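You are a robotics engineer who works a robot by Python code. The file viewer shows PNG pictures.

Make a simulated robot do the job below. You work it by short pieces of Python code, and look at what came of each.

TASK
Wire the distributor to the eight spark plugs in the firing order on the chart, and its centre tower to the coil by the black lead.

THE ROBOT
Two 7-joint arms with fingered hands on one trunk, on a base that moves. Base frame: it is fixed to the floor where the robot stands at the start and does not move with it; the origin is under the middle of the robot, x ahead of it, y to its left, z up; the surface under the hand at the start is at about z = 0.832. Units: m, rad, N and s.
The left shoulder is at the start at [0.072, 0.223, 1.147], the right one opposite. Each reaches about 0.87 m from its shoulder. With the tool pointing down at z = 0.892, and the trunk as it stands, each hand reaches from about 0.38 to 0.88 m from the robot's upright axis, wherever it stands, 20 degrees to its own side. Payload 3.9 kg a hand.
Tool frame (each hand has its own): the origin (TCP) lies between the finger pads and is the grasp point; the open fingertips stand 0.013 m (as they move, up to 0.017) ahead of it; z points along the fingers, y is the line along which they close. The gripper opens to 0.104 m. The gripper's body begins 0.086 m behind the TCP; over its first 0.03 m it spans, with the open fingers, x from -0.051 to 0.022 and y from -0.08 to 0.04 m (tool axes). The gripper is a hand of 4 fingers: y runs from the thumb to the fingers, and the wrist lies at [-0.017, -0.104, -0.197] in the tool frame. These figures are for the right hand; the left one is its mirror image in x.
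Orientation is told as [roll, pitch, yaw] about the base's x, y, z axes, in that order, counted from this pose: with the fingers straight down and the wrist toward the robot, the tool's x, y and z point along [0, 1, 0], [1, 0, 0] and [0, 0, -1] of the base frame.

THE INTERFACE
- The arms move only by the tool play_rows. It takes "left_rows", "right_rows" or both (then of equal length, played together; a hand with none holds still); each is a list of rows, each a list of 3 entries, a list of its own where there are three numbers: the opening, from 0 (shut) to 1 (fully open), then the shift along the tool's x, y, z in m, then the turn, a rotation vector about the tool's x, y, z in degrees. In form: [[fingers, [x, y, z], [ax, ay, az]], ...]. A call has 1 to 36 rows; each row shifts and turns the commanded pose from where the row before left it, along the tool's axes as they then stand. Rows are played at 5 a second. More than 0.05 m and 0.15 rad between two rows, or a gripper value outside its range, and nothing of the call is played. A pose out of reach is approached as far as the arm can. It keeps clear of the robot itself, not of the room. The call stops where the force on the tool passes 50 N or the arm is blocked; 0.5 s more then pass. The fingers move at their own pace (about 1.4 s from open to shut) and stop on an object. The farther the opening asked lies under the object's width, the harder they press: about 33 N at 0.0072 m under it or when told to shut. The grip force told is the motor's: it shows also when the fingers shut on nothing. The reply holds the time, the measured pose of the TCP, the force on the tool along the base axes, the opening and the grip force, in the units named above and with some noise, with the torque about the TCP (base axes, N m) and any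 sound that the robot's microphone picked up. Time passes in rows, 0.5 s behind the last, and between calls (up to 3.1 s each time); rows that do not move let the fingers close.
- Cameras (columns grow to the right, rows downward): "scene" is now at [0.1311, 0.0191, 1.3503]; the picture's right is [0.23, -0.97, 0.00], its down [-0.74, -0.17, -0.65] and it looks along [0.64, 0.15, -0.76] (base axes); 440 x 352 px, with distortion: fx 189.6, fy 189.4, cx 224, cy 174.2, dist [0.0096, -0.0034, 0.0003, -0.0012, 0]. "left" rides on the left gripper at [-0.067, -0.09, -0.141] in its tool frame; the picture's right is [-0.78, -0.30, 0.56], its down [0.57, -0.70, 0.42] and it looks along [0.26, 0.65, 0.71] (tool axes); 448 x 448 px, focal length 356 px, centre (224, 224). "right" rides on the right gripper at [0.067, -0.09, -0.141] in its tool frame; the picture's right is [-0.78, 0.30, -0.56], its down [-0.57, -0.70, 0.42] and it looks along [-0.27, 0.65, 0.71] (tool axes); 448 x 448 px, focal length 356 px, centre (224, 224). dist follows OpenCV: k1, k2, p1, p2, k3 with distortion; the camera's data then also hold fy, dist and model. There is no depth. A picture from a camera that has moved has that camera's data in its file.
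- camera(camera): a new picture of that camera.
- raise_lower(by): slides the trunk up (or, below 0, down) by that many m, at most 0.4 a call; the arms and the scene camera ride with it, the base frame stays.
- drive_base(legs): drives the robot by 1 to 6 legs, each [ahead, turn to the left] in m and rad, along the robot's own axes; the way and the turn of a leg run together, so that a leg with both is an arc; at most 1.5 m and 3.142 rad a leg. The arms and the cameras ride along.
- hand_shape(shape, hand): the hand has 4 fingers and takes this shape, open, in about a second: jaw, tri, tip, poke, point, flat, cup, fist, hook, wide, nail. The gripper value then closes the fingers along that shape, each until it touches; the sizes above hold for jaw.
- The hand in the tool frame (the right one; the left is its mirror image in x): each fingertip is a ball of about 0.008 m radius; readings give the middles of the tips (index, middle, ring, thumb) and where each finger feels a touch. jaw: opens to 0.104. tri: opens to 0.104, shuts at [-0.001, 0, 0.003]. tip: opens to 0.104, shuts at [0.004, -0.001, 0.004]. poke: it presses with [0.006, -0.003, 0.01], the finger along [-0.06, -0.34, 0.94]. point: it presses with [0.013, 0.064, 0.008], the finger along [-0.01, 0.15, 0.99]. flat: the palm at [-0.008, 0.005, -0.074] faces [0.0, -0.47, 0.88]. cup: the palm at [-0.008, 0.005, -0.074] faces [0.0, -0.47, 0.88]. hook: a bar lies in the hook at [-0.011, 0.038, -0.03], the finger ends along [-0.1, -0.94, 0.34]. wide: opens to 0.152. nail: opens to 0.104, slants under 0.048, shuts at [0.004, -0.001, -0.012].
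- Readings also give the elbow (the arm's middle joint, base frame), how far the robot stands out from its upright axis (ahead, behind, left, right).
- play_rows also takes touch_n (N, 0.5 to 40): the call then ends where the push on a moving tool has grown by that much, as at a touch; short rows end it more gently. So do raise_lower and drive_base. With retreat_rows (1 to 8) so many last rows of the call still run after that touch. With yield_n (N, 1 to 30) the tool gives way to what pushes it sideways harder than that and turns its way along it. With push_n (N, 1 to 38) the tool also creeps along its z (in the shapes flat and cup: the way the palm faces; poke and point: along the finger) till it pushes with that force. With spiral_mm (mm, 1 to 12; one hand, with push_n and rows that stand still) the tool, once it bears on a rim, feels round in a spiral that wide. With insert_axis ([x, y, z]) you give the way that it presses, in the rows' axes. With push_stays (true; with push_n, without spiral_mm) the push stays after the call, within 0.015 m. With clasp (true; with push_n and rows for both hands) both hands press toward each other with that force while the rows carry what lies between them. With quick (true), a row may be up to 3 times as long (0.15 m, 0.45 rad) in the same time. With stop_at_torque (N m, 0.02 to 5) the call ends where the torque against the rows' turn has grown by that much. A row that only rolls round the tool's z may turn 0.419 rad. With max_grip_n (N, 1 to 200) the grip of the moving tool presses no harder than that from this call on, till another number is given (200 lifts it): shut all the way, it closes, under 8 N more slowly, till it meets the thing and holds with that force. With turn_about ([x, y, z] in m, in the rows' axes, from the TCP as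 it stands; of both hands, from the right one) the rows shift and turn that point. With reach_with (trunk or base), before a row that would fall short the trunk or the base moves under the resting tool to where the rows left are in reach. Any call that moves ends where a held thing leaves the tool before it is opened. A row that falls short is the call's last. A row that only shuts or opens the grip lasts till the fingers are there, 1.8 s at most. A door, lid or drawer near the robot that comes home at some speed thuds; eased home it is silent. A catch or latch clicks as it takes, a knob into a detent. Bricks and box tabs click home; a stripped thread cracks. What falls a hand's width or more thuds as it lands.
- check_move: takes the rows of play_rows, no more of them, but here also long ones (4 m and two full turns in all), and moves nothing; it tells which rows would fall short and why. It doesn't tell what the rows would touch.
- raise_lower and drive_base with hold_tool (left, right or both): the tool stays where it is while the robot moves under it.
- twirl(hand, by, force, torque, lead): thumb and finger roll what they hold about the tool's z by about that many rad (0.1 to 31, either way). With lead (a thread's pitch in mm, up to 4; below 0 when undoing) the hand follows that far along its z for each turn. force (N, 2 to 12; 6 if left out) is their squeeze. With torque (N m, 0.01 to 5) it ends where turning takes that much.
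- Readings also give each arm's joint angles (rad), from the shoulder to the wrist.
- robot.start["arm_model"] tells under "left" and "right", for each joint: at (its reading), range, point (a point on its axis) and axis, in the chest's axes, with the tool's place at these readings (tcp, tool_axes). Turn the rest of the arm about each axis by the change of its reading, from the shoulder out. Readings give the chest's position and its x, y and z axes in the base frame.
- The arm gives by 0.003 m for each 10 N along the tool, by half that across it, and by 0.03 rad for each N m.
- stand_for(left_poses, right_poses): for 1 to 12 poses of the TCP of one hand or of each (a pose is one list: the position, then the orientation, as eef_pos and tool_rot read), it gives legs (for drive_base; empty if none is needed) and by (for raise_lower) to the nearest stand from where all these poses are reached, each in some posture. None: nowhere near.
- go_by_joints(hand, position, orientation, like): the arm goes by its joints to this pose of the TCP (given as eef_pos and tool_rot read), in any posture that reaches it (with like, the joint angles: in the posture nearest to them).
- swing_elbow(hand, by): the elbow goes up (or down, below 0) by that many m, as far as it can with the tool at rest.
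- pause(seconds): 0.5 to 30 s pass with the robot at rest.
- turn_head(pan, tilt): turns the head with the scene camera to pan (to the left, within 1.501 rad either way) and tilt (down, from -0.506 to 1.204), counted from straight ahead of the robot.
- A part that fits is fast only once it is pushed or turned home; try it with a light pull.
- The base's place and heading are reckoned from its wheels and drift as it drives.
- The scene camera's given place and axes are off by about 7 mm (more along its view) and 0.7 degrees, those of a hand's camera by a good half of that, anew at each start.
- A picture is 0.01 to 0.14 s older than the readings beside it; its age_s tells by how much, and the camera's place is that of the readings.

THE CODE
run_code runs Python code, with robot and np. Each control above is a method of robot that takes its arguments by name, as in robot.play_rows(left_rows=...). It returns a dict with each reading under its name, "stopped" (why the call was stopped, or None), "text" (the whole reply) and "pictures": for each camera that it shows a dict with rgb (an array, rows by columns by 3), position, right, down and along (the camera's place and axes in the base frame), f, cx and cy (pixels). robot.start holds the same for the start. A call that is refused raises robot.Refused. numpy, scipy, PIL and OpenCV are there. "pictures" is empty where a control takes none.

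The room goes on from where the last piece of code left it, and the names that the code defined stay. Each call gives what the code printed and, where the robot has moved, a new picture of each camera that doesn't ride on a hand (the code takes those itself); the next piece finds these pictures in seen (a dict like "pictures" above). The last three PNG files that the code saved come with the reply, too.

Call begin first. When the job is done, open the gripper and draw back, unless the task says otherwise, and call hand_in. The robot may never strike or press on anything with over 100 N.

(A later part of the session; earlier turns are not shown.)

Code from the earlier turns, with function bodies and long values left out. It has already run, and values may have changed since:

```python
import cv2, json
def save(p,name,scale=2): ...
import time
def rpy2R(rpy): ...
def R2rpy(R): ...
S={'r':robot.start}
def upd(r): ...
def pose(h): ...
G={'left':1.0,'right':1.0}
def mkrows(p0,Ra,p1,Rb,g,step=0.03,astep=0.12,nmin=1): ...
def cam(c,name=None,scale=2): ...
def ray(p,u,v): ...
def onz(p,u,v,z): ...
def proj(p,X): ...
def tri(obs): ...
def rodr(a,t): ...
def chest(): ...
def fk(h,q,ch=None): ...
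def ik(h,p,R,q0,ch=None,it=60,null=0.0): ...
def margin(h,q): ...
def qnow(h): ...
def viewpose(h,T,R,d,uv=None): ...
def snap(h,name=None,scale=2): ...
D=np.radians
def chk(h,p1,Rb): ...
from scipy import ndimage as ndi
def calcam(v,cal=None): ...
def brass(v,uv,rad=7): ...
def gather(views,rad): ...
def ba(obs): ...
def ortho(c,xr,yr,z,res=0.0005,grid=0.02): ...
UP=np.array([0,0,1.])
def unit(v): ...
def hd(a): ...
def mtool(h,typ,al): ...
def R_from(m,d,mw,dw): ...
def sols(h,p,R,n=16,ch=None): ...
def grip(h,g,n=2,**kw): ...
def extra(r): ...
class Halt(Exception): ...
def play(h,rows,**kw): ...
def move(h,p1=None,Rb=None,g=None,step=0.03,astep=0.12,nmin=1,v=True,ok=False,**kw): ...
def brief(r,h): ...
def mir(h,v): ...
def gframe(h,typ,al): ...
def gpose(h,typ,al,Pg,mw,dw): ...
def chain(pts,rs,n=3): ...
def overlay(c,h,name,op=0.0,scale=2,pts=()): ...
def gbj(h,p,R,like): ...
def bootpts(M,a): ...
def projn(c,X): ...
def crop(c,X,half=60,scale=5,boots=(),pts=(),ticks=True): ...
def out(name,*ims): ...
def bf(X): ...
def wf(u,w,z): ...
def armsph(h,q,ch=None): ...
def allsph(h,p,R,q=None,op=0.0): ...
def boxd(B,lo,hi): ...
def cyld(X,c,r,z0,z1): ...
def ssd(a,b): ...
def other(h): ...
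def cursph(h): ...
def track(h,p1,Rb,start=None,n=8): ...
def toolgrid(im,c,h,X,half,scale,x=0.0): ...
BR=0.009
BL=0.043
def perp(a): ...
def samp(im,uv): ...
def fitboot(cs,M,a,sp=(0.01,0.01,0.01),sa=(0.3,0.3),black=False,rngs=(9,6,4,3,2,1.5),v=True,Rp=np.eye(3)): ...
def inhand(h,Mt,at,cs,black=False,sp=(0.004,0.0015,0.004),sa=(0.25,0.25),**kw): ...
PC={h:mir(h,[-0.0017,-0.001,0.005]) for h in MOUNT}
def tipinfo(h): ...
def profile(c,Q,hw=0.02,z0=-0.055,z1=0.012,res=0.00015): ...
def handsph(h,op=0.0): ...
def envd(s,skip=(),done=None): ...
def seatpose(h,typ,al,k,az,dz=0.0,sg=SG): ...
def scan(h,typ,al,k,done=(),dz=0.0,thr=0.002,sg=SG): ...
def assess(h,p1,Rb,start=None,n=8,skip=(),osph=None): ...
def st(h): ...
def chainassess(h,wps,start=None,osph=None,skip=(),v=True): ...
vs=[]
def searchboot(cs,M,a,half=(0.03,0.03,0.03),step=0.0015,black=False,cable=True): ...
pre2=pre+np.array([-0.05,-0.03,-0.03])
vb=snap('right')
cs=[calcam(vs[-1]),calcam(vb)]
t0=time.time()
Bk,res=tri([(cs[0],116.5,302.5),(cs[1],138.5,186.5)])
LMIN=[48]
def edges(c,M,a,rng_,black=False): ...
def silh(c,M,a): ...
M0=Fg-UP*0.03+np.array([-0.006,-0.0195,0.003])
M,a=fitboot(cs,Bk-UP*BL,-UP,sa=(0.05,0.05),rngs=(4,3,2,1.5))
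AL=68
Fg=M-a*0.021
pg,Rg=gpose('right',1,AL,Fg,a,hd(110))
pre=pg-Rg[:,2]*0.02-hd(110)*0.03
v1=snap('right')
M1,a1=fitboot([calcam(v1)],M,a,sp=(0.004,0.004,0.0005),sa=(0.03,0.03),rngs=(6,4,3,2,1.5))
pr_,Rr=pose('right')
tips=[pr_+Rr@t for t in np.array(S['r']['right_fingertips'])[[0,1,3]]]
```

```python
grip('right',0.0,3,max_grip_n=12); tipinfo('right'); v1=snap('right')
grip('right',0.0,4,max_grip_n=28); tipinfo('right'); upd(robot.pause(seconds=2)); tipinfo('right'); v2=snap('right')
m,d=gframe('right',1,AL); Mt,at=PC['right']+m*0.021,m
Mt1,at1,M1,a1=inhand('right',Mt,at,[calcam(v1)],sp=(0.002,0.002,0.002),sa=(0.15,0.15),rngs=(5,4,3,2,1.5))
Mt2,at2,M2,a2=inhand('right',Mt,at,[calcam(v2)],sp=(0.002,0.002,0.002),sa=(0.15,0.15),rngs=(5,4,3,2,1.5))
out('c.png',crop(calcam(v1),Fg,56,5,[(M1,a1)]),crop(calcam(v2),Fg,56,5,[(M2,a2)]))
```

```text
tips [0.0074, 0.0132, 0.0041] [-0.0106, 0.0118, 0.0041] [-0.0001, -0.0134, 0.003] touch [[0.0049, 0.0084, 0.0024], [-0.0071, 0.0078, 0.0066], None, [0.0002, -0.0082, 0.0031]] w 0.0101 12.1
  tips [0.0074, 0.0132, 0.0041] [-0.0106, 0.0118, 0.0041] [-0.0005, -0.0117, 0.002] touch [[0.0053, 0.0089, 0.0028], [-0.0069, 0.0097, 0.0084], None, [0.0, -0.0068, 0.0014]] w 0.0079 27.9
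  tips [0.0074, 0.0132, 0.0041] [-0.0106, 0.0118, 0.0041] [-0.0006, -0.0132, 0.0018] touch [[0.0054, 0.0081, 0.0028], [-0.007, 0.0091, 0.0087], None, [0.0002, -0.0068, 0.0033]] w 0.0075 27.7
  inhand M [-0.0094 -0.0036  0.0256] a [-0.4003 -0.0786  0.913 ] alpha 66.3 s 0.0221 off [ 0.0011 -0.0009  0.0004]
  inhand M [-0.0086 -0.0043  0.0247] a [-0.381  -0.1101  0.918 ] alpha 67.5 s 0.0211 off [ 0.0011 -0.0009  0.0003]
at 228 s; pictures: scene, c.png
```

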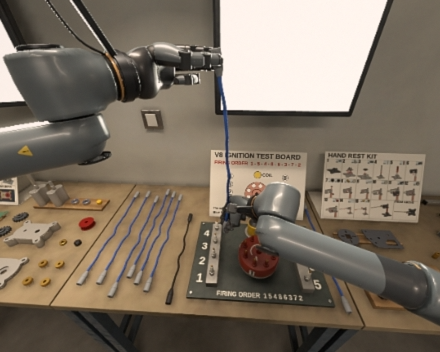

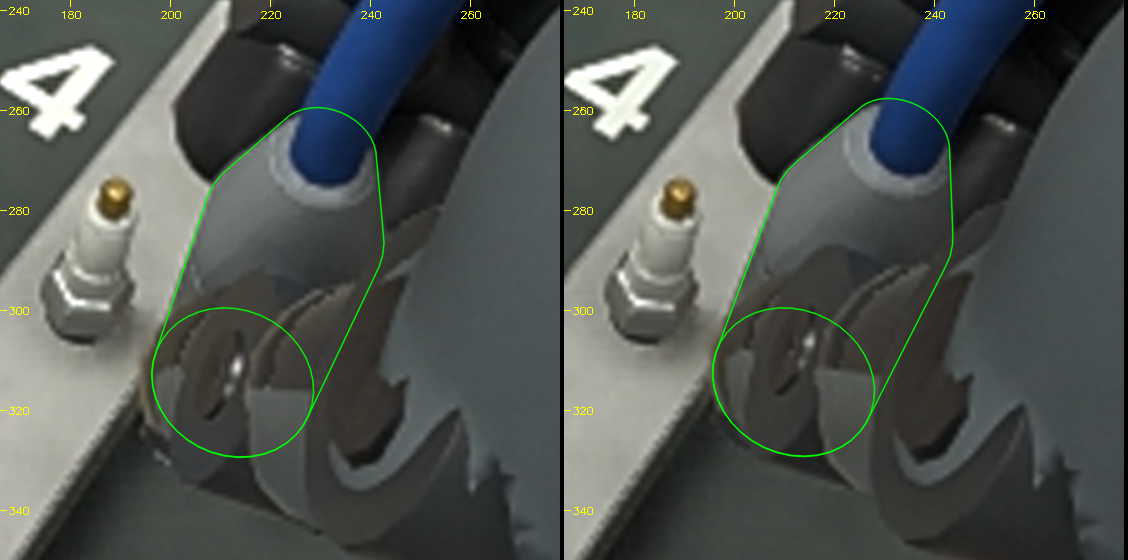

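```python
HB={'right':(Mt2,at2)}
def bootw(h):
    p,R=pose(h); return p+R@HB[h][0],R@HB[h][1]
res=[]
for tilt in (30,50,70):
  for az in range(30,271,30):
    e=hd(az)*np.cos(D(tilt))-UP*np.sin(D(tilt)); z=-UP*np.cos(D(tilt))-hd(az)*np.sin(D(tilt))
    R=np.array([e,np.cross(z,e),z]).T; pp=np.array([0.52,0.08,1.42])
    A=assess('right',pp,R,osph=np.array([[0,2,2,0.01]]))
    if A['err']<0.003: print(tilt,az,A)
print(S['r']['chest position'])
```

```text
30 90 {'err': 0.0, 'mg': 0.14, 'env': (0.139, 'T3'), 'oth': 1.863, 'q': array([ 2.45,  0.38, -1.53,  1.17,  1.67, -1.87,  0.95])}
30 120 {'err': 0.0, 'mg': 0.35, 'env': (0.139, 'T3'), 'oth': 1.916, 'q': array([ 2.27,  0.63, -1.29,  1.53,  1.51, -1.66,  0.68])}
30 150 {'err': 0.0, 'mg': 0.39, 'env': (0.14, 'T3'), 'oth': 1.976, 'q': array([ 2.04,  0.76, -1.03,  1.69,  1.5 , -1.47,  0.26])}
30 180 {'err': 0.0, 'mg': 0.39, 'env': (0.141, 'T2'), 'oth': 1.996, 'q': array([ 1.85,  0.78, -0.8 ,  1.67,  1.69, -1.37, -0.3 ])}
30 210 {'err': 0.0, 'mg': 0.39, 'env': (0.14, 'T2'), 'oth': 2.007, 'q': array([ 1.76,  0.67, -0.62,  1.45,  1.95, -1.5 , -0.89])}
30 240 {'err': 0.0, 'mg': 0.18, 'env': (0.139, 'T2'), 'oth': 2.012, 'q': array([ 1.83,  0.49, -0.53,  1.04,  2.14, -1.83, -1.42])}
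50 90 {'err': 0.0, 'mg': 0.07, 'env': (0.139, 'T3'), 'oth': 1.823, 'q': array([ 2.52,  0.18, -1.72,  1.01,  1.64, -1.94,  0.7 ])}
50 120 {'err': 0.0, 'mg': 0.3, 'env': (0.14, 'T3'), 'oth': 1.879, 'q': array([ 2.39,  0.55, -1.46,  1.56,  1.4 , -1.7 ,  0.6 ])}
50 150 {'err': 0.0, 'mg': 0.38, 'env': (0.141, 'T3'), 'oth': 1.962, 'q': array([ 2.11,  0.79, -1.18,  1.87,  1.25, -1.46,  0.28])}
50 180 {'err': 0.0, 'mg': 0.35, 'env': (0.14, 'T2'), 'oth': 1.994, 'q': array([ 1.82,  0.91, -0.89,  1.96,  1.39, -1.19, -0.24])}
50 210 {'err': 0.0, 'mg': 0.33, 'env': (0.139, 'T2'), 'oth': 2.011, 'q': array([ 1.62,  0.86, -0.63,  1.81,  1.82, -1.16, -0.93])}
50 240 {'err': 0.0, 'mg': 0.34, 'env': (0.138, 'T2'), 'oth': 2.024, 'q': array([ 1.57,  0.62, -0.41,  1.43,  2.1 , -1.53, -1.51])}
50 270 {'err': 0.0003, 'mg': 0.04, 'env': (0.138, 'T2'), 'oth': 2.036, 'q': array([ 1.91,  0.48, -0.71,  0.71,  2.54, -1.97, -2.11])}
70 90 {'err': 0.0, 'mg': 0.04, 'env': (0.139, 'T3'), 'oth': 1.8, 'q': array([ 2.55,  0.02, -1.91,  0.94,  1.59, -1.97,  0.48])}
70 120 {'err': 0.0, 'mg': 0.27, 'env': (0.14, 'T3'), 'oth': 1.857, 'q': array([ 2.48,  0.46, -1.63,  1.62,  1.27, -1.74,  0.53])}
70 150 {'err': 0.0, 'mg': 0.37, 'env': (0.141, 'T2'), 'oth': 1.951, 'q': array([ 2.17,  0.79, -1.35,  2.01,  0.96, -1.48,  0.31])}
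70 180 {'err': 0.0, 'mg': 0.28, 'env': (0.14, 'T2'), 'oth': 1.994, 'q': array([ 1.78,  1.  , -1.02,  2.18,  0.96, -1.05, -0.12])}
70 210 {'err': 0.0, 'mg': 0.24, 'env': (0.139, 'T2'), 'oth': 2.016, 'q': array([ 1.6 ,  1.12, -0.81,  2.1 ,  1.67, -0.67, -0.95])}
70 240 {'err': 0.0, 'mg': 0.26, 'env': (0.138, 'T2'), 'oth': 2.032, 'q': array([ 1.35,  0.72, -0.36,  1.7 ,  2.13, -1.21, -1.71])}
70 270 {'err': 0.0, 'mg': 0.16, 'env': (0.137, 'T2'), 'oth': 2.041, 'q': array([ 1.52,  0.37, -0.14,  1.09,  2.24, -1.84, -2.05])}
[-0.0007, 0.0008, 1.2491]
at 228 s; pictures: none, as the robot has not moved
```

```python
m,d=gframe('left',2,0); HB['left']=(PC['left']+m*0.018,m)
CL=[0.375]
def backw(h,p,R): return p+R@(HB[h][0]-HB[h][1]*BL)
def assess2(tl,tr_,start=None,n=8,skip=()):
    start=start or {h:st(h) for h in ('left','right')}
    T={h:track(h,*(t if t is not None else start[h][:2]),start[h],n) for h,t in (('left',tl),('right',tr_))}
    ss={h:[allsph(h,a,b,q,0.002) for a,b,q,e in T[h]] for h in T}
    o={h[0]:(round(max(t[3] for t in T[h]),3),round(min(margin(h,t[2]) for t in T[h]),2),(lambda e:(round(e[0],3),e[1]))(min(envd(s,skip) for s in ss[h])),T[h][-1][2].round(1).tolist()) for h in T}
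    o['oth']=round(min(ssd(a,b) for a,b in zip(ss['left'],ss['right'])),3)
    if len(HB)==2: o['len']=round(max(np.linalg.norm(backw('left',*a[:2])-backw('right',*b[:2])) for a,b in zip(T['left'],T['right'])),3)
    return o,{h:T[h][-1][:3] for h in T}
def chain2(wps,skip=()):
    s=None
    for tl,tr_ in wps:
        o,s=assess2(tl,tr_,s,skip=skip); print('  ',o)
    return s
def move2(tl,tr_,step=0.02,astep=0.08,v=True,ok=False,**kw):
    T={'left':tl,'right':tr_}; n=1
    for h in T:
        if T[h] is not None: n=max(n,len(mkrows(*pose(h),np.array(T[h][0]),T[h][1],0,step,astep)))
    rows={h:mkrows(*pose(h),np.array(T[h][0]),T[h][1],G[h],step,astep,n) for h in T if T[h] is not None}
    for i in range(0,n,36):
        r=robot.play_rows(**{h+'_rows':rows[h][i:i+36] for h in rows},**kw); upd(r); ex=extra(r)
        if ex: print('  !',ex)
        if r['stopped'] or any('out of reach' in l for l in ex):
            for h in rows: brief(r,h)
            if ok: return r
            raise Halt(str(ex))
    if v:
        for h in rows: brief(r,h)
    return r
def Rhang(h,tilt,az):
    e=hd(az)*np.cos(D(tilt))-UP*np.sin(D(tilt)); z=-UP*np.cos(D(tilt))-hd(az)*np.sin(D(tilt)); x=e if h=='right' else -e
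    return np.array([x,np.cross(z,x),z]).T
Rh=Rhang('right',40,165)
W=[(gpose('left',2,0,[0.56,0.22,1.33],UP,hd(-75)),(np.array([0.53,0.04,1.10]),pose('right')[1])),
   (gpose('left',2,0,[0.52,0.28,1.20],hd(188),-UP),(np.array([0.54,0.02,1.25]),Rhang('right',10,140))),
   (gpose('left',2,0,[0.50,0.24,1.13],unit(hd(170)-UP*0.5),-UP),(np.array([0.53,0.08,1.40]),Rh)),
   (gpose('left',2,0,[0.49,0.15,1.05],unit(hd(165)-UP*1.0),-UP),(np.array([0.53,0.11,1.42]),Rh))]
s=chain2(W)
```

```text
{'l': (0.0, 0.12, (0.253, 'monitor'), [-0.0, 1.4, 0.3, 2.2, 1.7, -0.3, 1.5]), 'r': (0.0, 0.36, (0.1, 'T3'), [1.0, 0.9, -0.9, 2.2, 1.0, -1.1, 1.2]), 'oth': 0.19, 'len': 0.351}
   {'l': (0.0, 0.31, (0.239, 'monitor'), [0.8, 1.3, -0.2, 1.8, 2.0, -1.7, -0.7]), 'r': (0.0, 0.37, (0.163, 'T3'), [1.6, 1.0, -1.0, 2.0, 1.4, -1.3, 0.5]), 'oth': 0.168, 'len': 0.265}
   {'l': (0.0, 0.34, (0.232, 'P2'), [0.3, 1.4, 0.1, 2.2, 2.0, -1.3, -1.2]), 'r': (0.0, 0.53, (0.279, 'chart'), [2.0, 0.9, -1.1, 1.9, 1.4, -1.3, 0.0]), 'oth': 0.148, 'len': 0.306}
   {'l': (0.0, 0.06, (0.128, 'P1'), [0.1, 1.2, -0.1, 2.5, 1.5, -0.9, -1.3]), 'r': (0.0, 0.67, (0.32, 'monitor'), [2.0, 0.8, -1.1, 1.7, 1.5, -1.3, 0.0]), 'oth': 0.187, 'len': 0.36}
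at 228 s; pictures: none, as the robot has not moved
```

```python
W[2]=(gpose('left',2,0,[0.53,0.26,1.13],unit(hd(170)-UP*0.5),-UP),(np.array([0.55,0.09,1.39]),Rh))
W[3]=(gpose('left',2,0,[0.54,0.17,1.05],unit(hd(165)-UP*1.0),-UP),(np.array([0.56,0.13,1.41]),Rh))
s=chain2(W)
for w in W: move2(*w)
tipinfo('left');tipinfo('right')
ps=cam('scene','s.png',2)
```

```text
{'l': (0.0, 0.12, (0.253, 'monitor'), [-0.0, 1.4, 0.3, 2.2, 1.7, -0.3, 1.5]), 'r': (0.0, 0.36, (0.1, 'T3'), [1.0, 0.9, -0.9, 2.2, 1.0, -1.1, 1.2]), 'oth': 0.19, 'len': 0.351}
   {'l': (0.0, 0.31, (0.239, 'monitor'), [0.8, 1.3, -0.2, 1.8, 2.0, -1.7, -0.7]), 'r': (0.0, 0.37, (0.163, 'T3'), [1.6, 1.0, -1.0, 2.0, 1.4, -1.3, 0.5]), 'oth': 0.168, 'len': 0.265}
   {'l': (0.0, 0.38, (0.234, 'chart'), [0.4, 1.3, -0.0, 2.0, 2.0, -1.3, -1.2]), 'r': (0.0, 0.54, (0.276, 'chart'), [1.9, 0.8, -1.1, 1.8, 1.4, -1.2, 0.0]), 'oth': 0.15, 'len': 0.303}
   {'l': (0.0, 0.25, (0.13, 'P2'), [0.2, 1.1, -0.2, 2.3, 1.6, -0.9, -1.4]), 'r': (0.0, 0.73, (0.288, 'monitor'), [2.0, 0.7, -1.1, 1.6, 1.4, -1.2, -0.0]), 'oth': 0.181, 'len': 0.35}
L p [0.5603, 0.227, 1.3311] rot [-1.569, 0.006, 0.263] F [-0.1, -0.1, -0.6] w 0.0085 28.1 q [-0.33, 1.71, 0.31, 2.17, 0.76, 0.14, 2.49] 
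R p [0.5292, 0.0409, 1.0992] rot [0.387, -0.01, 0.345] F [-0.1, -0.2, -0.9] w 0.0074 27.9 q [0.99, 0.86, -0.91, 2.15, 0.96, -1.16, 1.2] 
L p [0.518, 0.2788, 1.2048] rot [0.003, 0.0, -1.434] F [-0.1, -0.8, -0.7] w 0.0084 28.7 q [-0.67, 2.4, 0.44, 1.44, -0.13, 1.27, 1.55] 
R p [0.5384, 0.019, 1.2497] rot [-0.175, 0.007, 0.873] F [0.0, 0.0, 0.0] w 0.0076 28.3 q [1.45, 0.85, -0.84, 1.99, 1.33, -1.46, 0.49] 
L p [0.5276, 0.2594, 1.1325] rot [0.466, 0.005, -1.741] F [0.9, -0.1, -0.5] w 0.0084 27.9 q [-0.75, 2.19, 0.5, 1.74, -0.23, 0.89, 1.01] 
R p [0.5507, 0.0898, 1.3898] rot [-0.701, 0.0, 1.313] F [1.0, -0.6, 0.9] w 0.0076 28.0 q [1.78, 0.7, -0.86, 1.79, 1.25, -1.42, -0.03] 
L p [0.5341, 0.1707, 1.0529] rot [0.781, 0.002, -1.832] F [-0.4, 0.3, 1.0] w 0.0084 27.9 q [-1.09, 2.26, 0.65, 2.06, 0.34, 0.35, 0.15] 
R p [0.5603, 0.1294, 1.4093] rot [-0.7, -0.004, 1.307] F [-0.6, 0.5, -1.3] w 0.0075 27.9 q [1.87, 0.57, -0.9, 1.61, 1.24, -1.41, -0.05] 
  tips [-0.0074, 0.0112, 0.003] [0.011, 0.0106, 0.0038] [-0.0007, -0.0152, 0.003] touch [[-0.0085, 0.0079, 0.003], [0.0102, 0.0061, 0.0038], None, [-0.0004, -0.0095, 0.0025]] w 0.0084 27.9
  tips [0.0087, 0.012, 0.0035] [-0.0106, 0.0118, 0.0041] [-0.0018, -0.0115, 0.0019] touch [[0.0055, 0.0092, 0.0028], [-0.0076, 0.0088, 0.0076], None, [-0.0015, -0.0067, 0.0029]] w 0.0075 27.9
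at 242 s; pictures: scene, s.png
```

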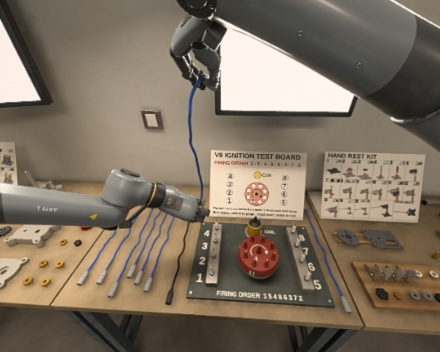

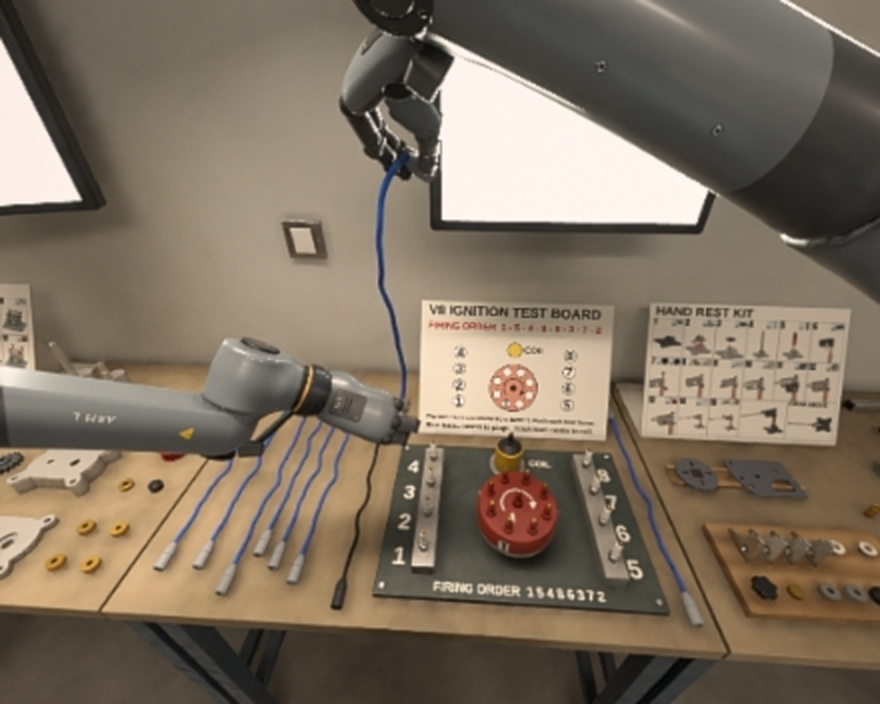

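```python
grip('left',0.45,3,max_grip_n=200); del HB['left']
pl,Rl=pose('left'); move('left',pl-Rl[:,2]*0.05+np.array([0,0.02,0]),Rl,step=0.015)
pl,Rl=pose('left'); move('left',[0.52,0.38,1.10],Rl)
Ng=backw('right',*pose('right'))-UP*(0.375+0.022); print(Ng)
pg,Rg=gpose('left',1,AL,Ng,-UP,hd(-110))
for x in sols('left',pg,Rg,24)[::2]: print(x[0].round(2),x[1].round(2),fk('left',x[1])[2][3].round(2))
print(chk('left',pg+np.array([0,0.12,0.03]),Rg)[:200])
ps=cam('scene','s.png',2)
```

```text
L p [0.4985, 0.1985, 1.0894] rot [0.779, 0.002, -1.832] F [0.5, 0.2, -0.5] w 0.0457 0.1 q [-0.61, 2.07, 0.24, 2.14, 0.0, 0.46, 0.44] 
L p [0.5222, 0.3802, 1.1007] rot [0.781, -0.003, -1.833] F [0.3, -0.6, -0.7] w 0.046 0.0 q [-0.48, 1.88, 0.08, 1.66, -0.18, 0.98, 0.43] 
[0.5447 0.1339 1.0186]
0.42 [ 0.32  0.4  -0.13  2.1   0.78 -1.57  0.37] [0.19 0.32 1.  ]
0.39 [ 0.36  0.8  -0.32  2.13  1.01 -1.28  0.57] [0.19 0.42 1.07]
0.35 [ 0.62  1.25 -0.71  2.16  1.22 -0.87  0.77] [0.21 0.48 1.19]
0.33 [ 0.93  1.42 -1.09  2.18  1.28 -0.66  0.86] [0.22 0.48 1.26]
0.18 [ 0.75  1.29 -0.81  1.79 -1.54  0.79 -2.82] [0.22 0.48 1.21]
0.16 [ 0.51  1.07 -0.44  1.78 -1.75  1.03 -2.85] [0.21 0.46 1.14]
0.09 [ 2.    1.32 -2.47  1.95 -0.24  0.14  2.58] [0.25 0.43 1.39]
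0.04 [-1.08  2.53  0.63  1.87  0.05  0.18  2.4 ] [0.23 0.41 1.39]
0.04 [-1.04  2.53  0.78  2.05  1.74 -0.15  0.81] [0.23 0.4  1.4 ]
0.04 [ 2.04  1.31 -2.53  1.99 -0.02  0.1   2.38] [0.25 0.42 1.4 ]
0.04 [-1.04  2.53  0.78  2.05  1.74 -0.15  0.81] [0.23 0.4  1.4 ]
every row is in reach
left fingertips at the last pose, as now bent (base frame): [[0.571, 0.233, 1.053], [0.578, 0.251, 1.045], [0.555, 0.301, 1.091], [0.515, 0.264, 1.05]]
at 248 s; pictures: scene, s.png
```

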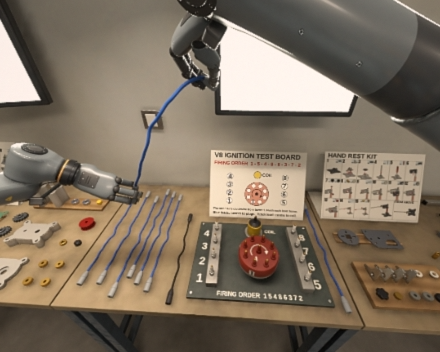

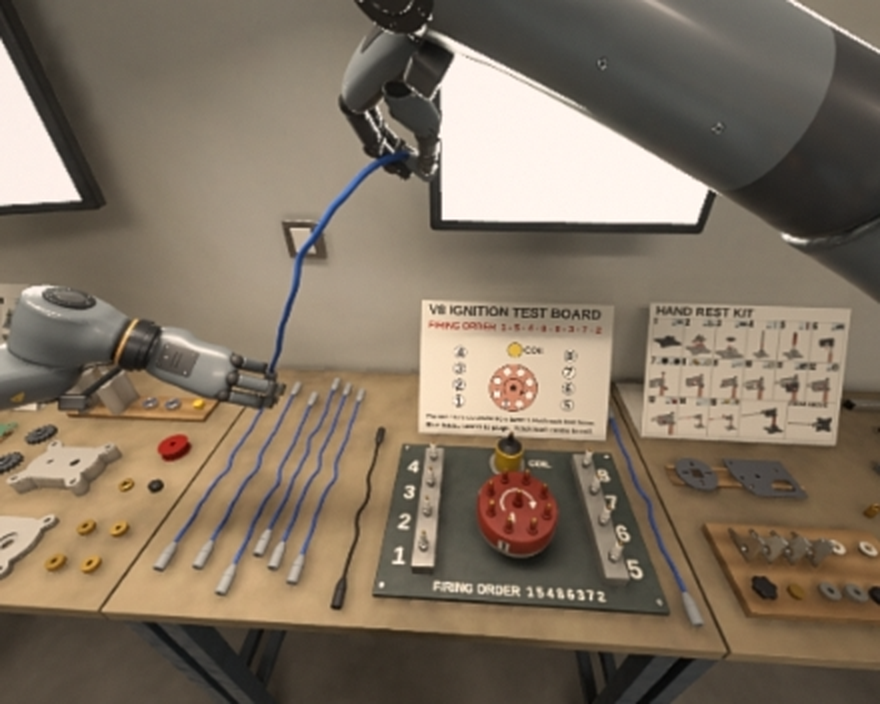

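```python
upd(robot.pause(seconds=0.5)); tipinfo('left'); vl=snap('left','l.png')
```

```text
tips [-0.0094, 0.0305, 0.0039] [0.0113, 0.0306, 0.0042] [0.0002, -0.0312, 0.0033] touch None w 0.046 0.0
at 249 s; pictures: scene, l.png
```

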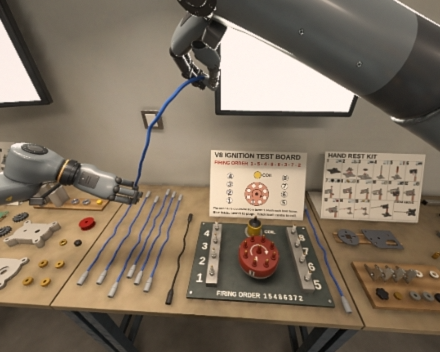

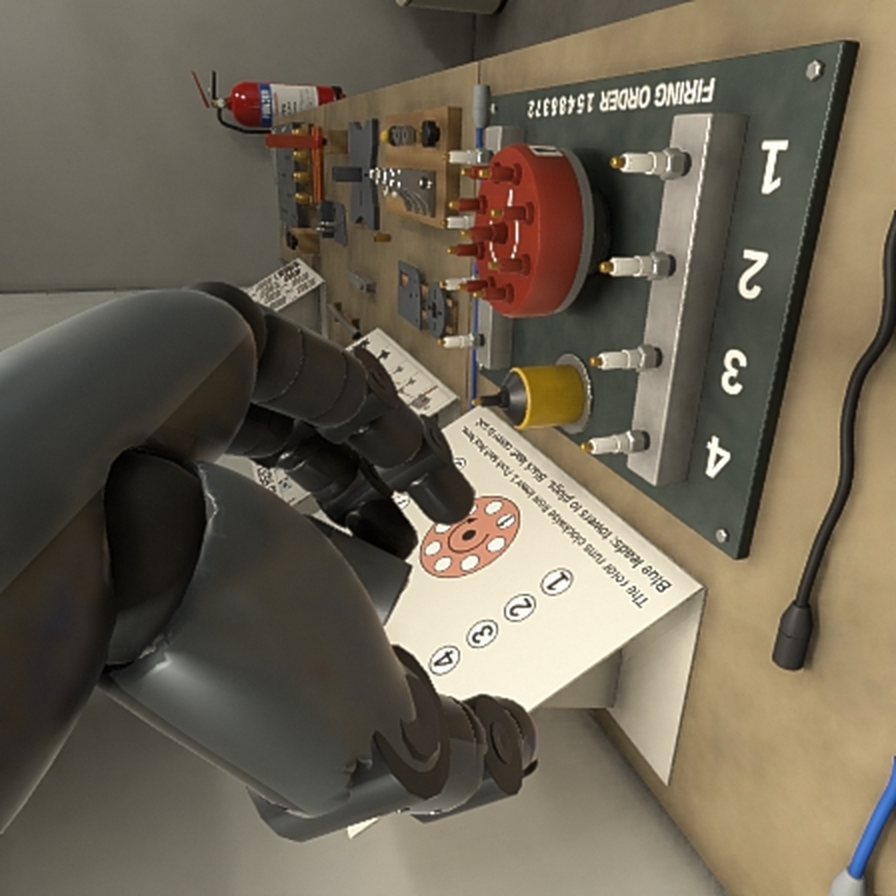

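```python
pl,Rl=pose('left')
move('left',[0.53,0.135,1.075],Rl,step=0.01,g=0.6)
move('left',[0.485,0.145,1.09],Rl,step=0.008)
upd(robot.pause(seconds=1)); vl=snap('left','l.png')
```

```text
L p [0.5287, 0.1337, 1.0752] rot [0.781, -0.001, -1.832] F [0.1, 0.2, -0.1] w 0.0623 0.0 q [-0.93, 2.33, 0.58, 2.15, 0.51, 0.28, 0.1] 
L p [0.4859, 0.1456, 1.089] rot [0.784, 0.002, -1.833] F [0.7, -0.1, -0.1] w 0.0623 0.0 q [-0.6, 2.18, 0.26, 2.29, 0.28, 0.28, 0.27]
at 257 s; pictures: scene, l.png
```

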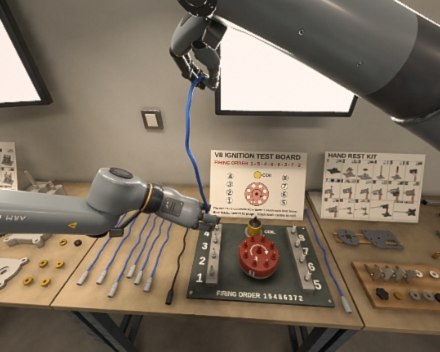

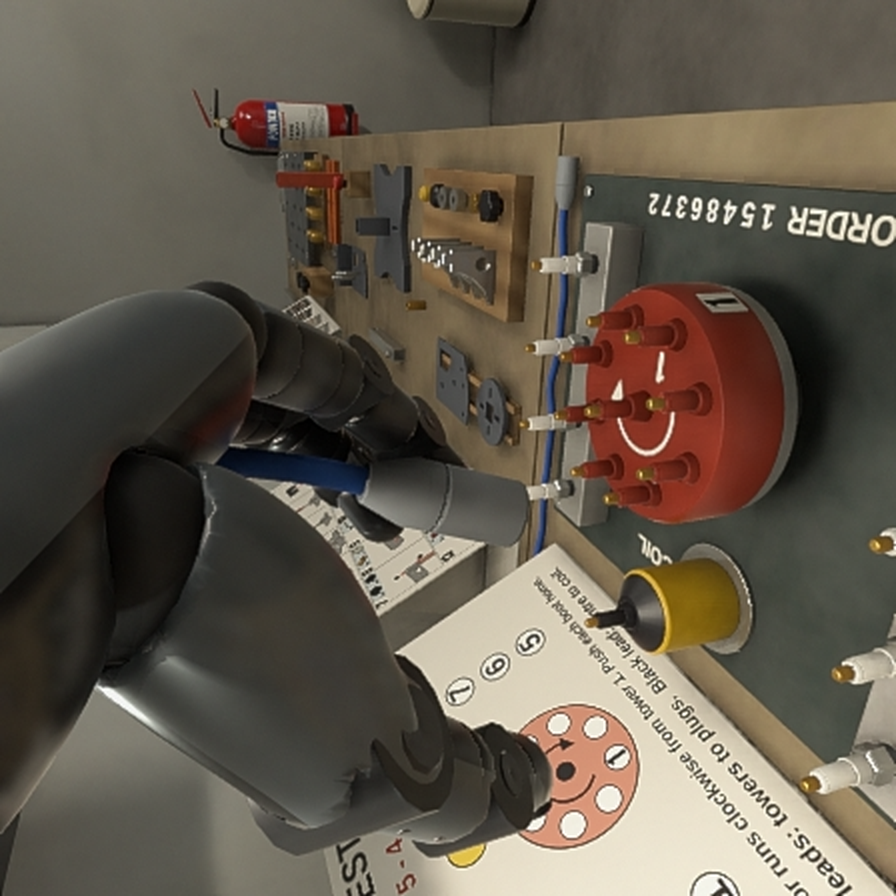

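```python
pl,Rl=pose('left')
move2((pl+np.array([0.015,-0.005,-0.05]),Rl),(pose('right')[0]+UP*0.04,pose('right')[1]),step=0.008)
upd(robot.pause(seconds=2)); vl=snap('left','l.png')
```

```text
L p [0.4996, 0.1412, 1.0404] rot [0.779, -0.005, -1.833] F [0.4, 0.5, 1.5] w 0.0629 0.0 q [-1.05, 2.25, 0.61, 2.24, 0.61, 0.2, -0.12] 
R p [0.559, 0.1303, 1.4507] rot [-0.702, -0.006, 1.309] F [-1.0, -0.1, -1.3] w 0.0066 27.6 q [1.96, 0.55, -0.88, 1.48, 1.31, -1.43, -0.11]
at 262 s; pictures: scene, l.png
```

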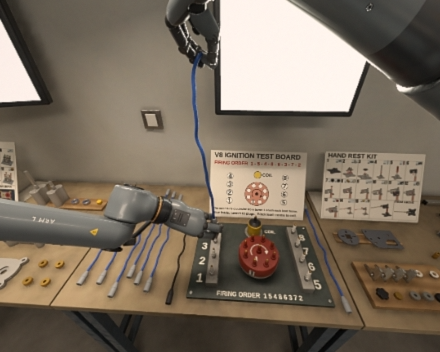

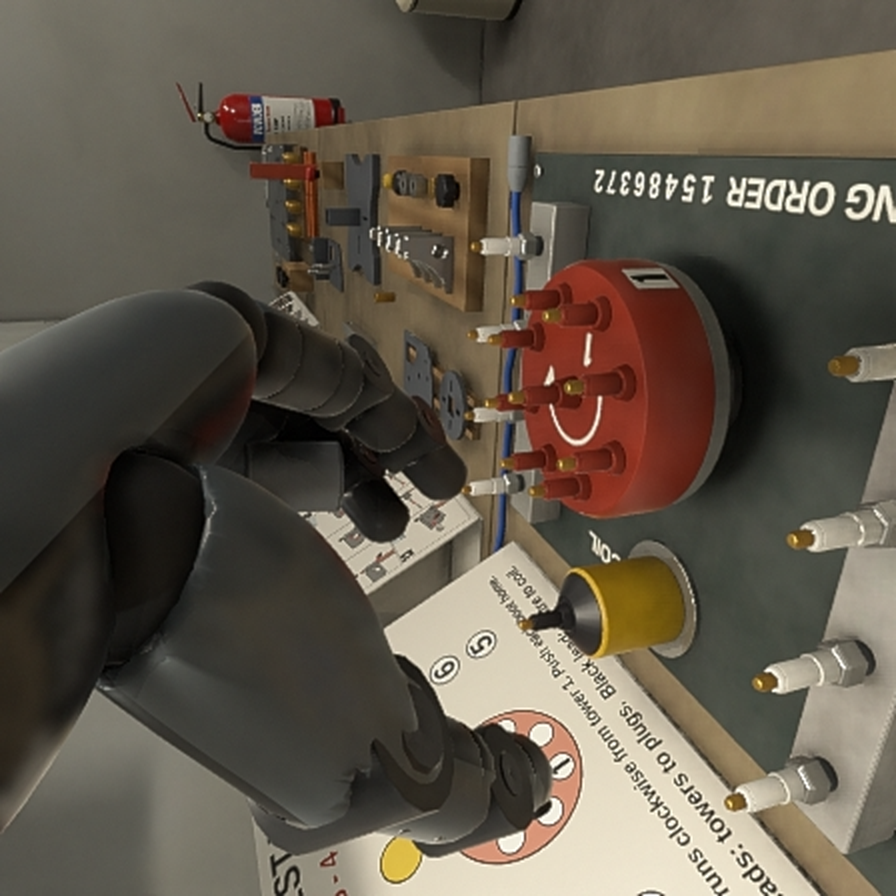

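```python
pl,Rl=pose('left')
move2((pl+np.array([0.0,-0.015,-0.02]),Rl),(pose('right')[0]+UP*0.04,pose('right')[1]),step=0.008)
upd(robot.pause(seconds=2)); vl=snap('left'); vr=snap('right'); tipinfo('right'); ps=cam('scene')
out('c.png',cv2.resize(vl['rgb'],None,fx=1.3,fy=1.3),cv2.resize(vr['rgb'],None,fx=1.3,fy=1.3)); save(ps,'s.png',2)
```

```text
L p [0.5016, 0.1258, 1.0193] rot [0.782, 0.001, -1.831] F [-0.1, -0.1, 0.7] w 0.063 0.1 q [-1.18, 2.3, 0.77, 2.28, 1.09, 0.11, -0.58] 
R p [0.5577, 0.1287, 1.4896] rot [-0.7, -0.005, 1.308] F [0.0, -0.1, -0.5] w 0.0057 27.9 q [2.05, 0.51, -0.86, 1.34, 1.34, -1.47, -0.18] 
  tips [0.0079, 0.0134, 0.0048] [-0.0105, 0.0125, 0.0039] [-0.0024, -0.0106, 0.0017] touch [[0.0054, 0.0105, 0.0027], [-0.0076, 0.0088, 0.0059], None, [-0.0008, -0.0055, 0.0023]] w 0.0057 27.7
at 271 s; pictures: scene, c.png, s.png
```

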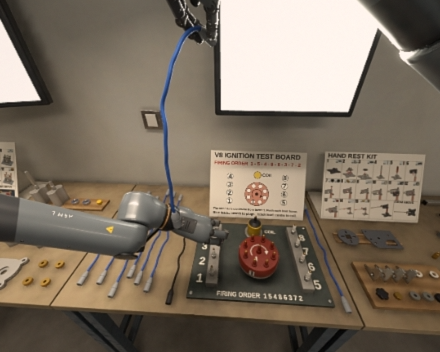

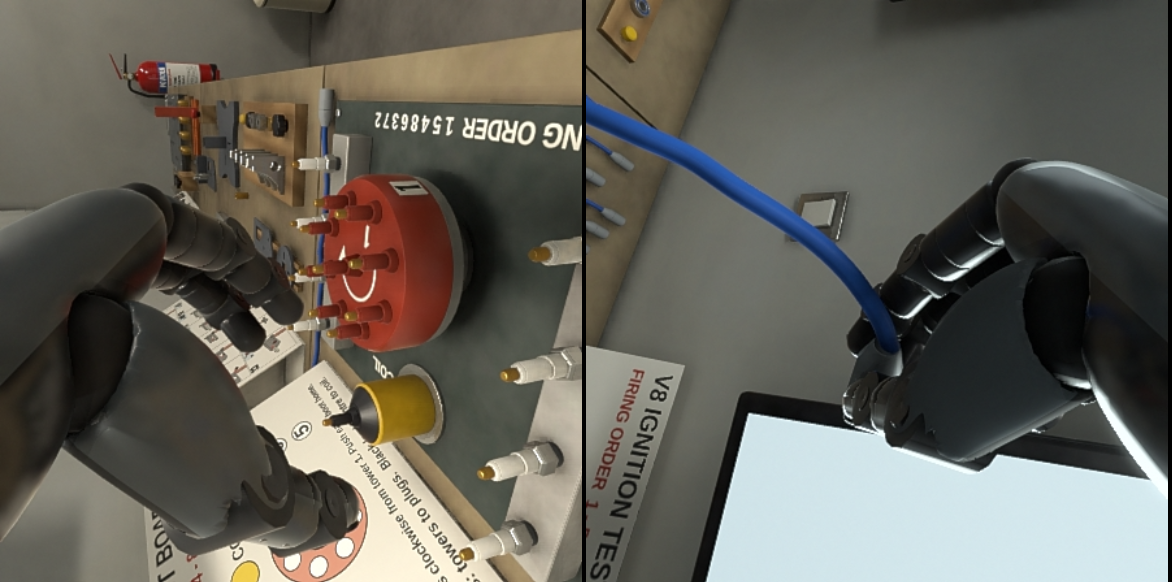

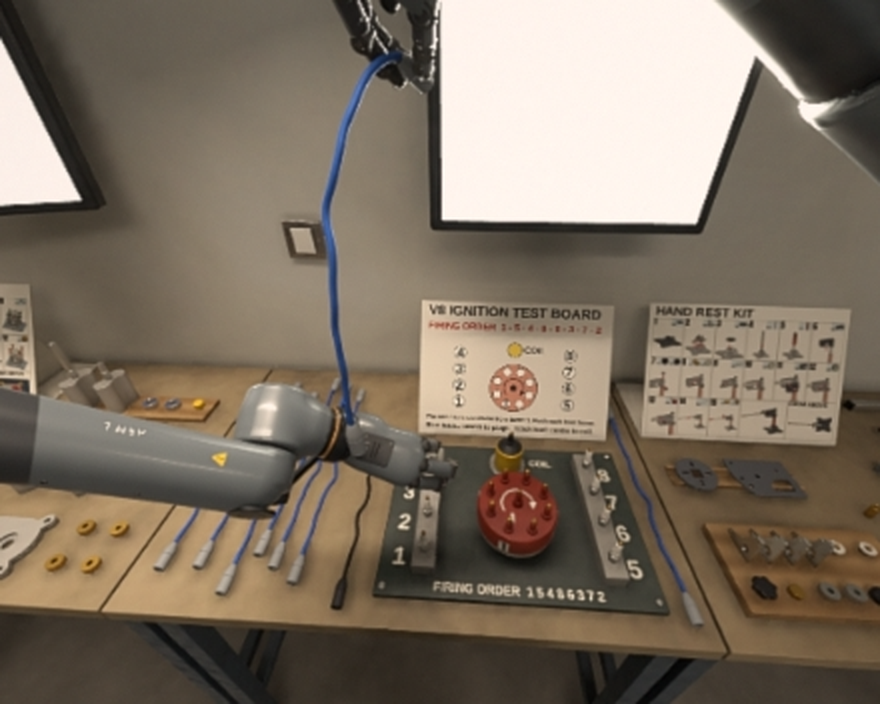

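```python
pl,Rl=pose('left')
print(assess('left',[0.52,0.20,0.985],Rl)); print(chk('left',[0.52,0.20,0.985],Rl)[:200])
move('left',[0.52,0.20,0.985],Rl,step=0.01)
move('left',[0.54,0.40,0.985],Rl,step=0.015)
upd(robot.pause(seconds=1)); tipinfo('right'); ps=cam('scene','s.png',2)
```

```text
{'err': 0.0001, 'mg': 0.12, 'env': (0.079, 'P2'), 'oth': 0.312, 'q': array([-0.98,  2.43,  0.35,  2.12,  1.07,  0.45, -0.57])}
every row is in reach
left fingertips at the last pose, as now bent (base frame): [[0.505, 0.164, 0.976], [0.519, 0.16, 0.991], [0.505, 0.211, 1.045], [0.532, 0.238, 0.983]]
L p [0.5187, 0.2008, 0.9853] rot [0.782, 0.001, -1.833] F [-0.5, 0.2, -0.1] w 0.063 0.2 q [-1.03, 2.39, 0.4, 2.12, 0.97, 0.42, -0.51] 
L p [0.5411, 0.3974, 0.9845] rot [0.782, 0.001, -1.833] F [1.2, 0.3, -0.1] w 0.063 0.0 q [-1.11, 2.42, 0.1, 1.58, 0.74, 1.01, -0.32] 
  tips [0.0079, 0.0134, 0.0048] [-0.0109, 0.0121, 0.0034] [-0.0012, -0.0112, 0.0021] touch [[0.0045, 0.0099, 0.0024], [-0.0067, 0.0088, 0.0057], None, [-0.0008, -0.006, 0.0035]] w 0.0059 28.3
at 279 s; pictures: scene, s.png
```

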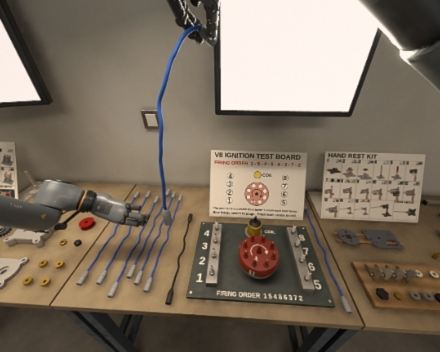

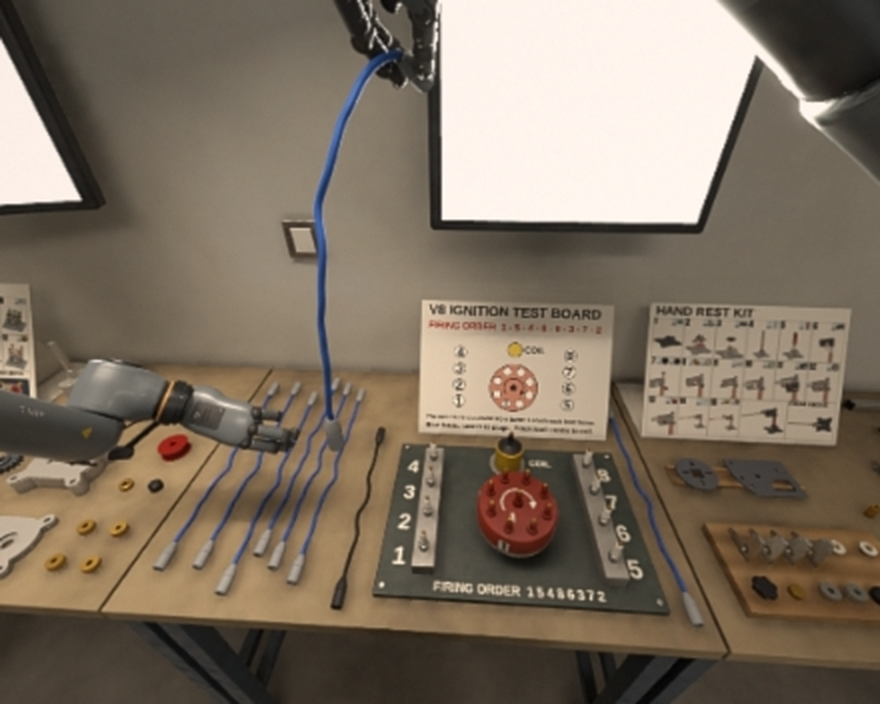

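```python
def jsweep(h,q1,n=12):
    q0=qnow(h);o=[];os_=cursph(other(h))
    for t in np.linspace(0,1,n):
        q=q0+(q1-q0)*t;p,R,_,_=fk(h,q);s=allsph(h,p,R,q,0.01);o.append((envd(s),ssd(s,os_),p))
    P_=np.array([x[2] for x in o]);print('sweep env',min(x[0] for x in o),'oth',round(min(x[1] for x in o),3),P_.min(0),P_.max(0))
for z in (1.10,1.13,1.16): print(onz(ps,167,217,z))
move('left',[0.54,0.42,1.10],pose('left')[1])
pg,Rg=gpose('left',1,AL,[0.53,0.40,1.10],-UP,hd(-110))
q,e=ik('left',pg,Rg,[0.36,0.8,-0.32,2.13,1.01,-1.28,0.57],null=0.15);print(q,e); jsweep('left',q)
```

```text
[0.4543 0.2355 1.1   ]
[0.4294 0.2182 1.13  ]
[0.4046 0.201  1.16  ]
L p [0.539, 0.4209, 1.0992] rot [0.782, 0.001, -1.831] F [-0.2, -0.3, 0.3] w 0.063 0.0 q [-0.6, 2.3, -0.18, 1.58, 0.46, 1.11, -0.0] 
[ 0.1563  1.2797  0.1988  1.7744  1.7523 -1.3446  0.0148] 1.1485031744274228e-05
sweep env (0.22872745331687877, 'monitor') oth 0.331 [0.531  0.3999 1.0989] [0.6389 0.5875 1.1879]
at 281 s; pictures: scene
```

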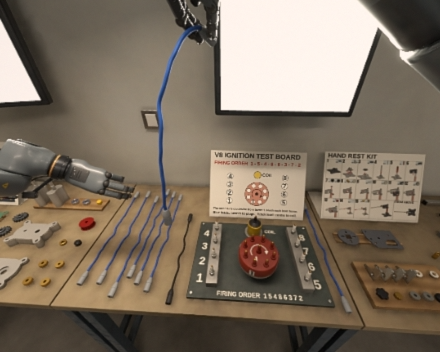

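```python
gbj('left',pg,Rg,q)
pr_,Rr=pose('right'); t=pr_+np.array([0.10,-0.07,-0.11]); print(assess('right',t,Rr)); move('right',t,Rr,step=0.01)
Ng=np.array([0.53,0.148,1.02])
pg,Rg=gpose('left',1,AL,Ng,-UP,hd(-110))
pA=pg-hd(-110)*0.10+np.array([-0.035,0.01,0.0]); pB=pg-hd(-110)*0.08+np.array([0.03,0,0.03])
chainassess('left',[(pA,Rg),(pB,Rg)])
move('left',pA,Rg,g=0.38); upd(robot.pause(seconds=2)); va=snap('left')
move('left',pB,Rg); upd(robot.pause(seconds=0.7)); vb=snap('left'); tipinfo('right')
out('c.png',cv2.resize(va['rgb'],None,fx=1.3,fy=1.3),cv2.resize(vb['rgb'],None,fx=1.3,fy=1.3))
```

```text
L p [0.5305, 0.401, 1.1057] rot [-0.381, 0.002, -0.348] F [-0.6, 0.3, 0.0] w 0.063 0.1 q [0.16, 1.28, 0.2, 1.78, 1.76, -1.35, 0.02] 
{'err': 0.0, 'mg': 0.58, 'env': (0.199, 'monitor'), 'oth': 0.335, 'q': array([ 1.83,  0.7 , -1.03,  1.47,  1.35, -1.2 , -0.29])}
R p [0.66, 0.0594, 1.3794] rot [-0.7, -0.005, 1.308] F [0.5, -0.2, 0.1] w 0.0055 28.3 q [1.74, 0.64, -0.91, 1.47, 1.25, -1.27, -0.31] 
    [0.53  0.252 1.025] {'err': 0.0, 'mg': 0.42, 'env': (0.151, 'P3'), 'oth': 0.309, 'q': array([ 0.18,  1.22, -0.15,  2.09,  1.44, -1.05,  0.35])}
    [0.588 0.223 1.055] {'err': 0.0, 'mg': 0.44, 'env': (0.128, 'chart'), 'oth': 0.241, 'q': array([ 0.5 ,  1.15, -0.36,  1.93,  1.43, -1.1 ,  0.41])}
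L p [0.5311, 0.2501, 1.0237] rot [-0.385, -0.006, -0.347] F [-0.2, 0.1, -0.4] w 0.0383 0.0 q [0.16, 1.13, -0.11, 2.1, 1.39, -1.11, 0.35] 
L p [0.5883, 0.2227, 1.056] rot [-0.381, 0.0, -0.356] F [-0.3, -0.3, 0.7] w 0.0383 0.1 q [0.46, 1.06, -0.27, 1.93, 1.36, -1.19, 0.39] 
  tips [0.0079, 0.0134, 0.0048] [-0.0116, 0.0106, 0.0039] [0.0005, -0.0126, 0.0025] touch [[0.0044, 0.0099, 0.0026], [-0.0075, 0.0077, 0.0059], None, [0.0, -0.0068, 0.0031]] w 0.0053 27.8
at 294 s; pictures: scene, c.png
```

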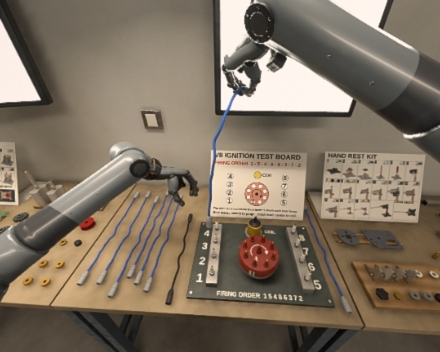

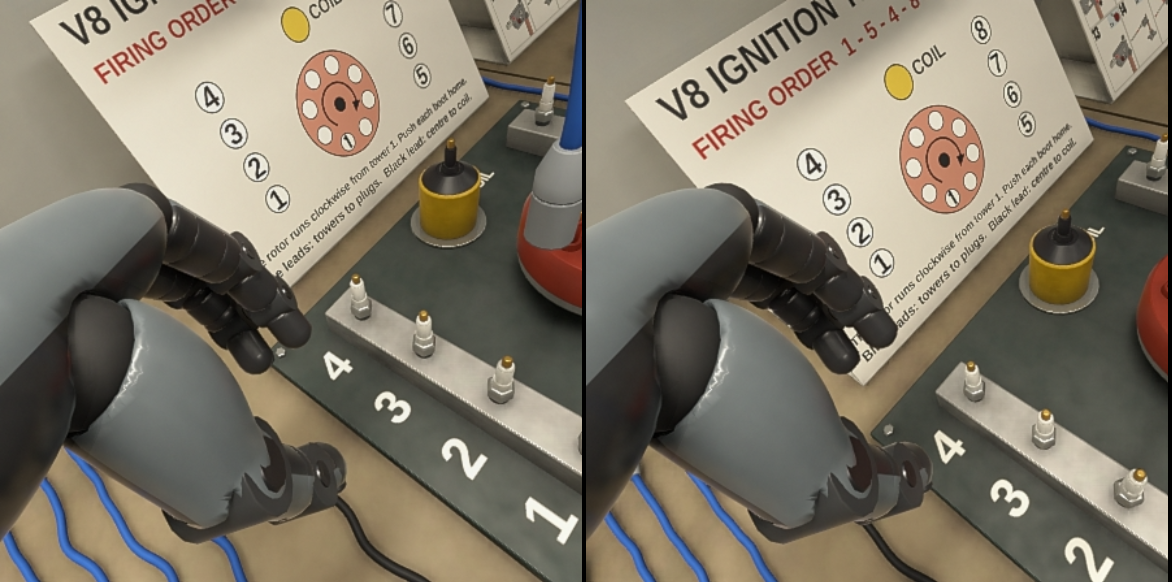

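```python
ps=cam('scene')
Bk,res=tri([(calcam(va),439,114.6),(ps,209,219)]); print(Bk,res)
def twoviews(h,Ng,az,d=0.085):
    pg,Rg=gpose(h,1,AL,Ng,-UP,hd(az)); side=np.cross(UP,hd(az))*(1 if h=='right' else -1)  # toward the thumb side
    vs=[]
    for pp in (pg-hd(az)*(d+0.015)+side*0.055-UP*0.015, pg-hd(az)*(d-0.02)+side*0.0+UP*0.025):
        A=assess(h,pp,Rg)
        if A['err']>0.003 or A['env'][0]<0.015: raise Halt(str(A))
        move(h,pp,Rg,v=False); upd(robot.pause(seconds=0.7)); vs.append(snap(h))
    return vs
Ng=Bk-UP*0.022
vs=twoviews('left',Ng,-110); cs=[calcam(v) for v in vs]
M=searchboot(cs,Bk-UP*BL,-UP,half=(0.02,0.02,0.02))
M,a=fitboot(cs,M,-UP,sa=(0.2,0.2),rngs=(6,4,3,2,1.5))
out('c.png',*[crop(c,M+UP*0.02,50,5,[(M,a)]) for c in cs])
```

```text
[0.503  0.1346 1.0697] [array([ 6.2, 10.5]), array([ 0.6, -1.8])]
  search [ 0.007  -0.0065  0.0025] 2.77
fit M [0.5102 0.1285 1.0295] a [ 0.0064 -0.0068 -1.    ] n [42, 42] rms 0.51 sd [0.0002 0.0003 0.0004 0.0073 0.0064]
at 298 s; pictures: scene, c.png
```

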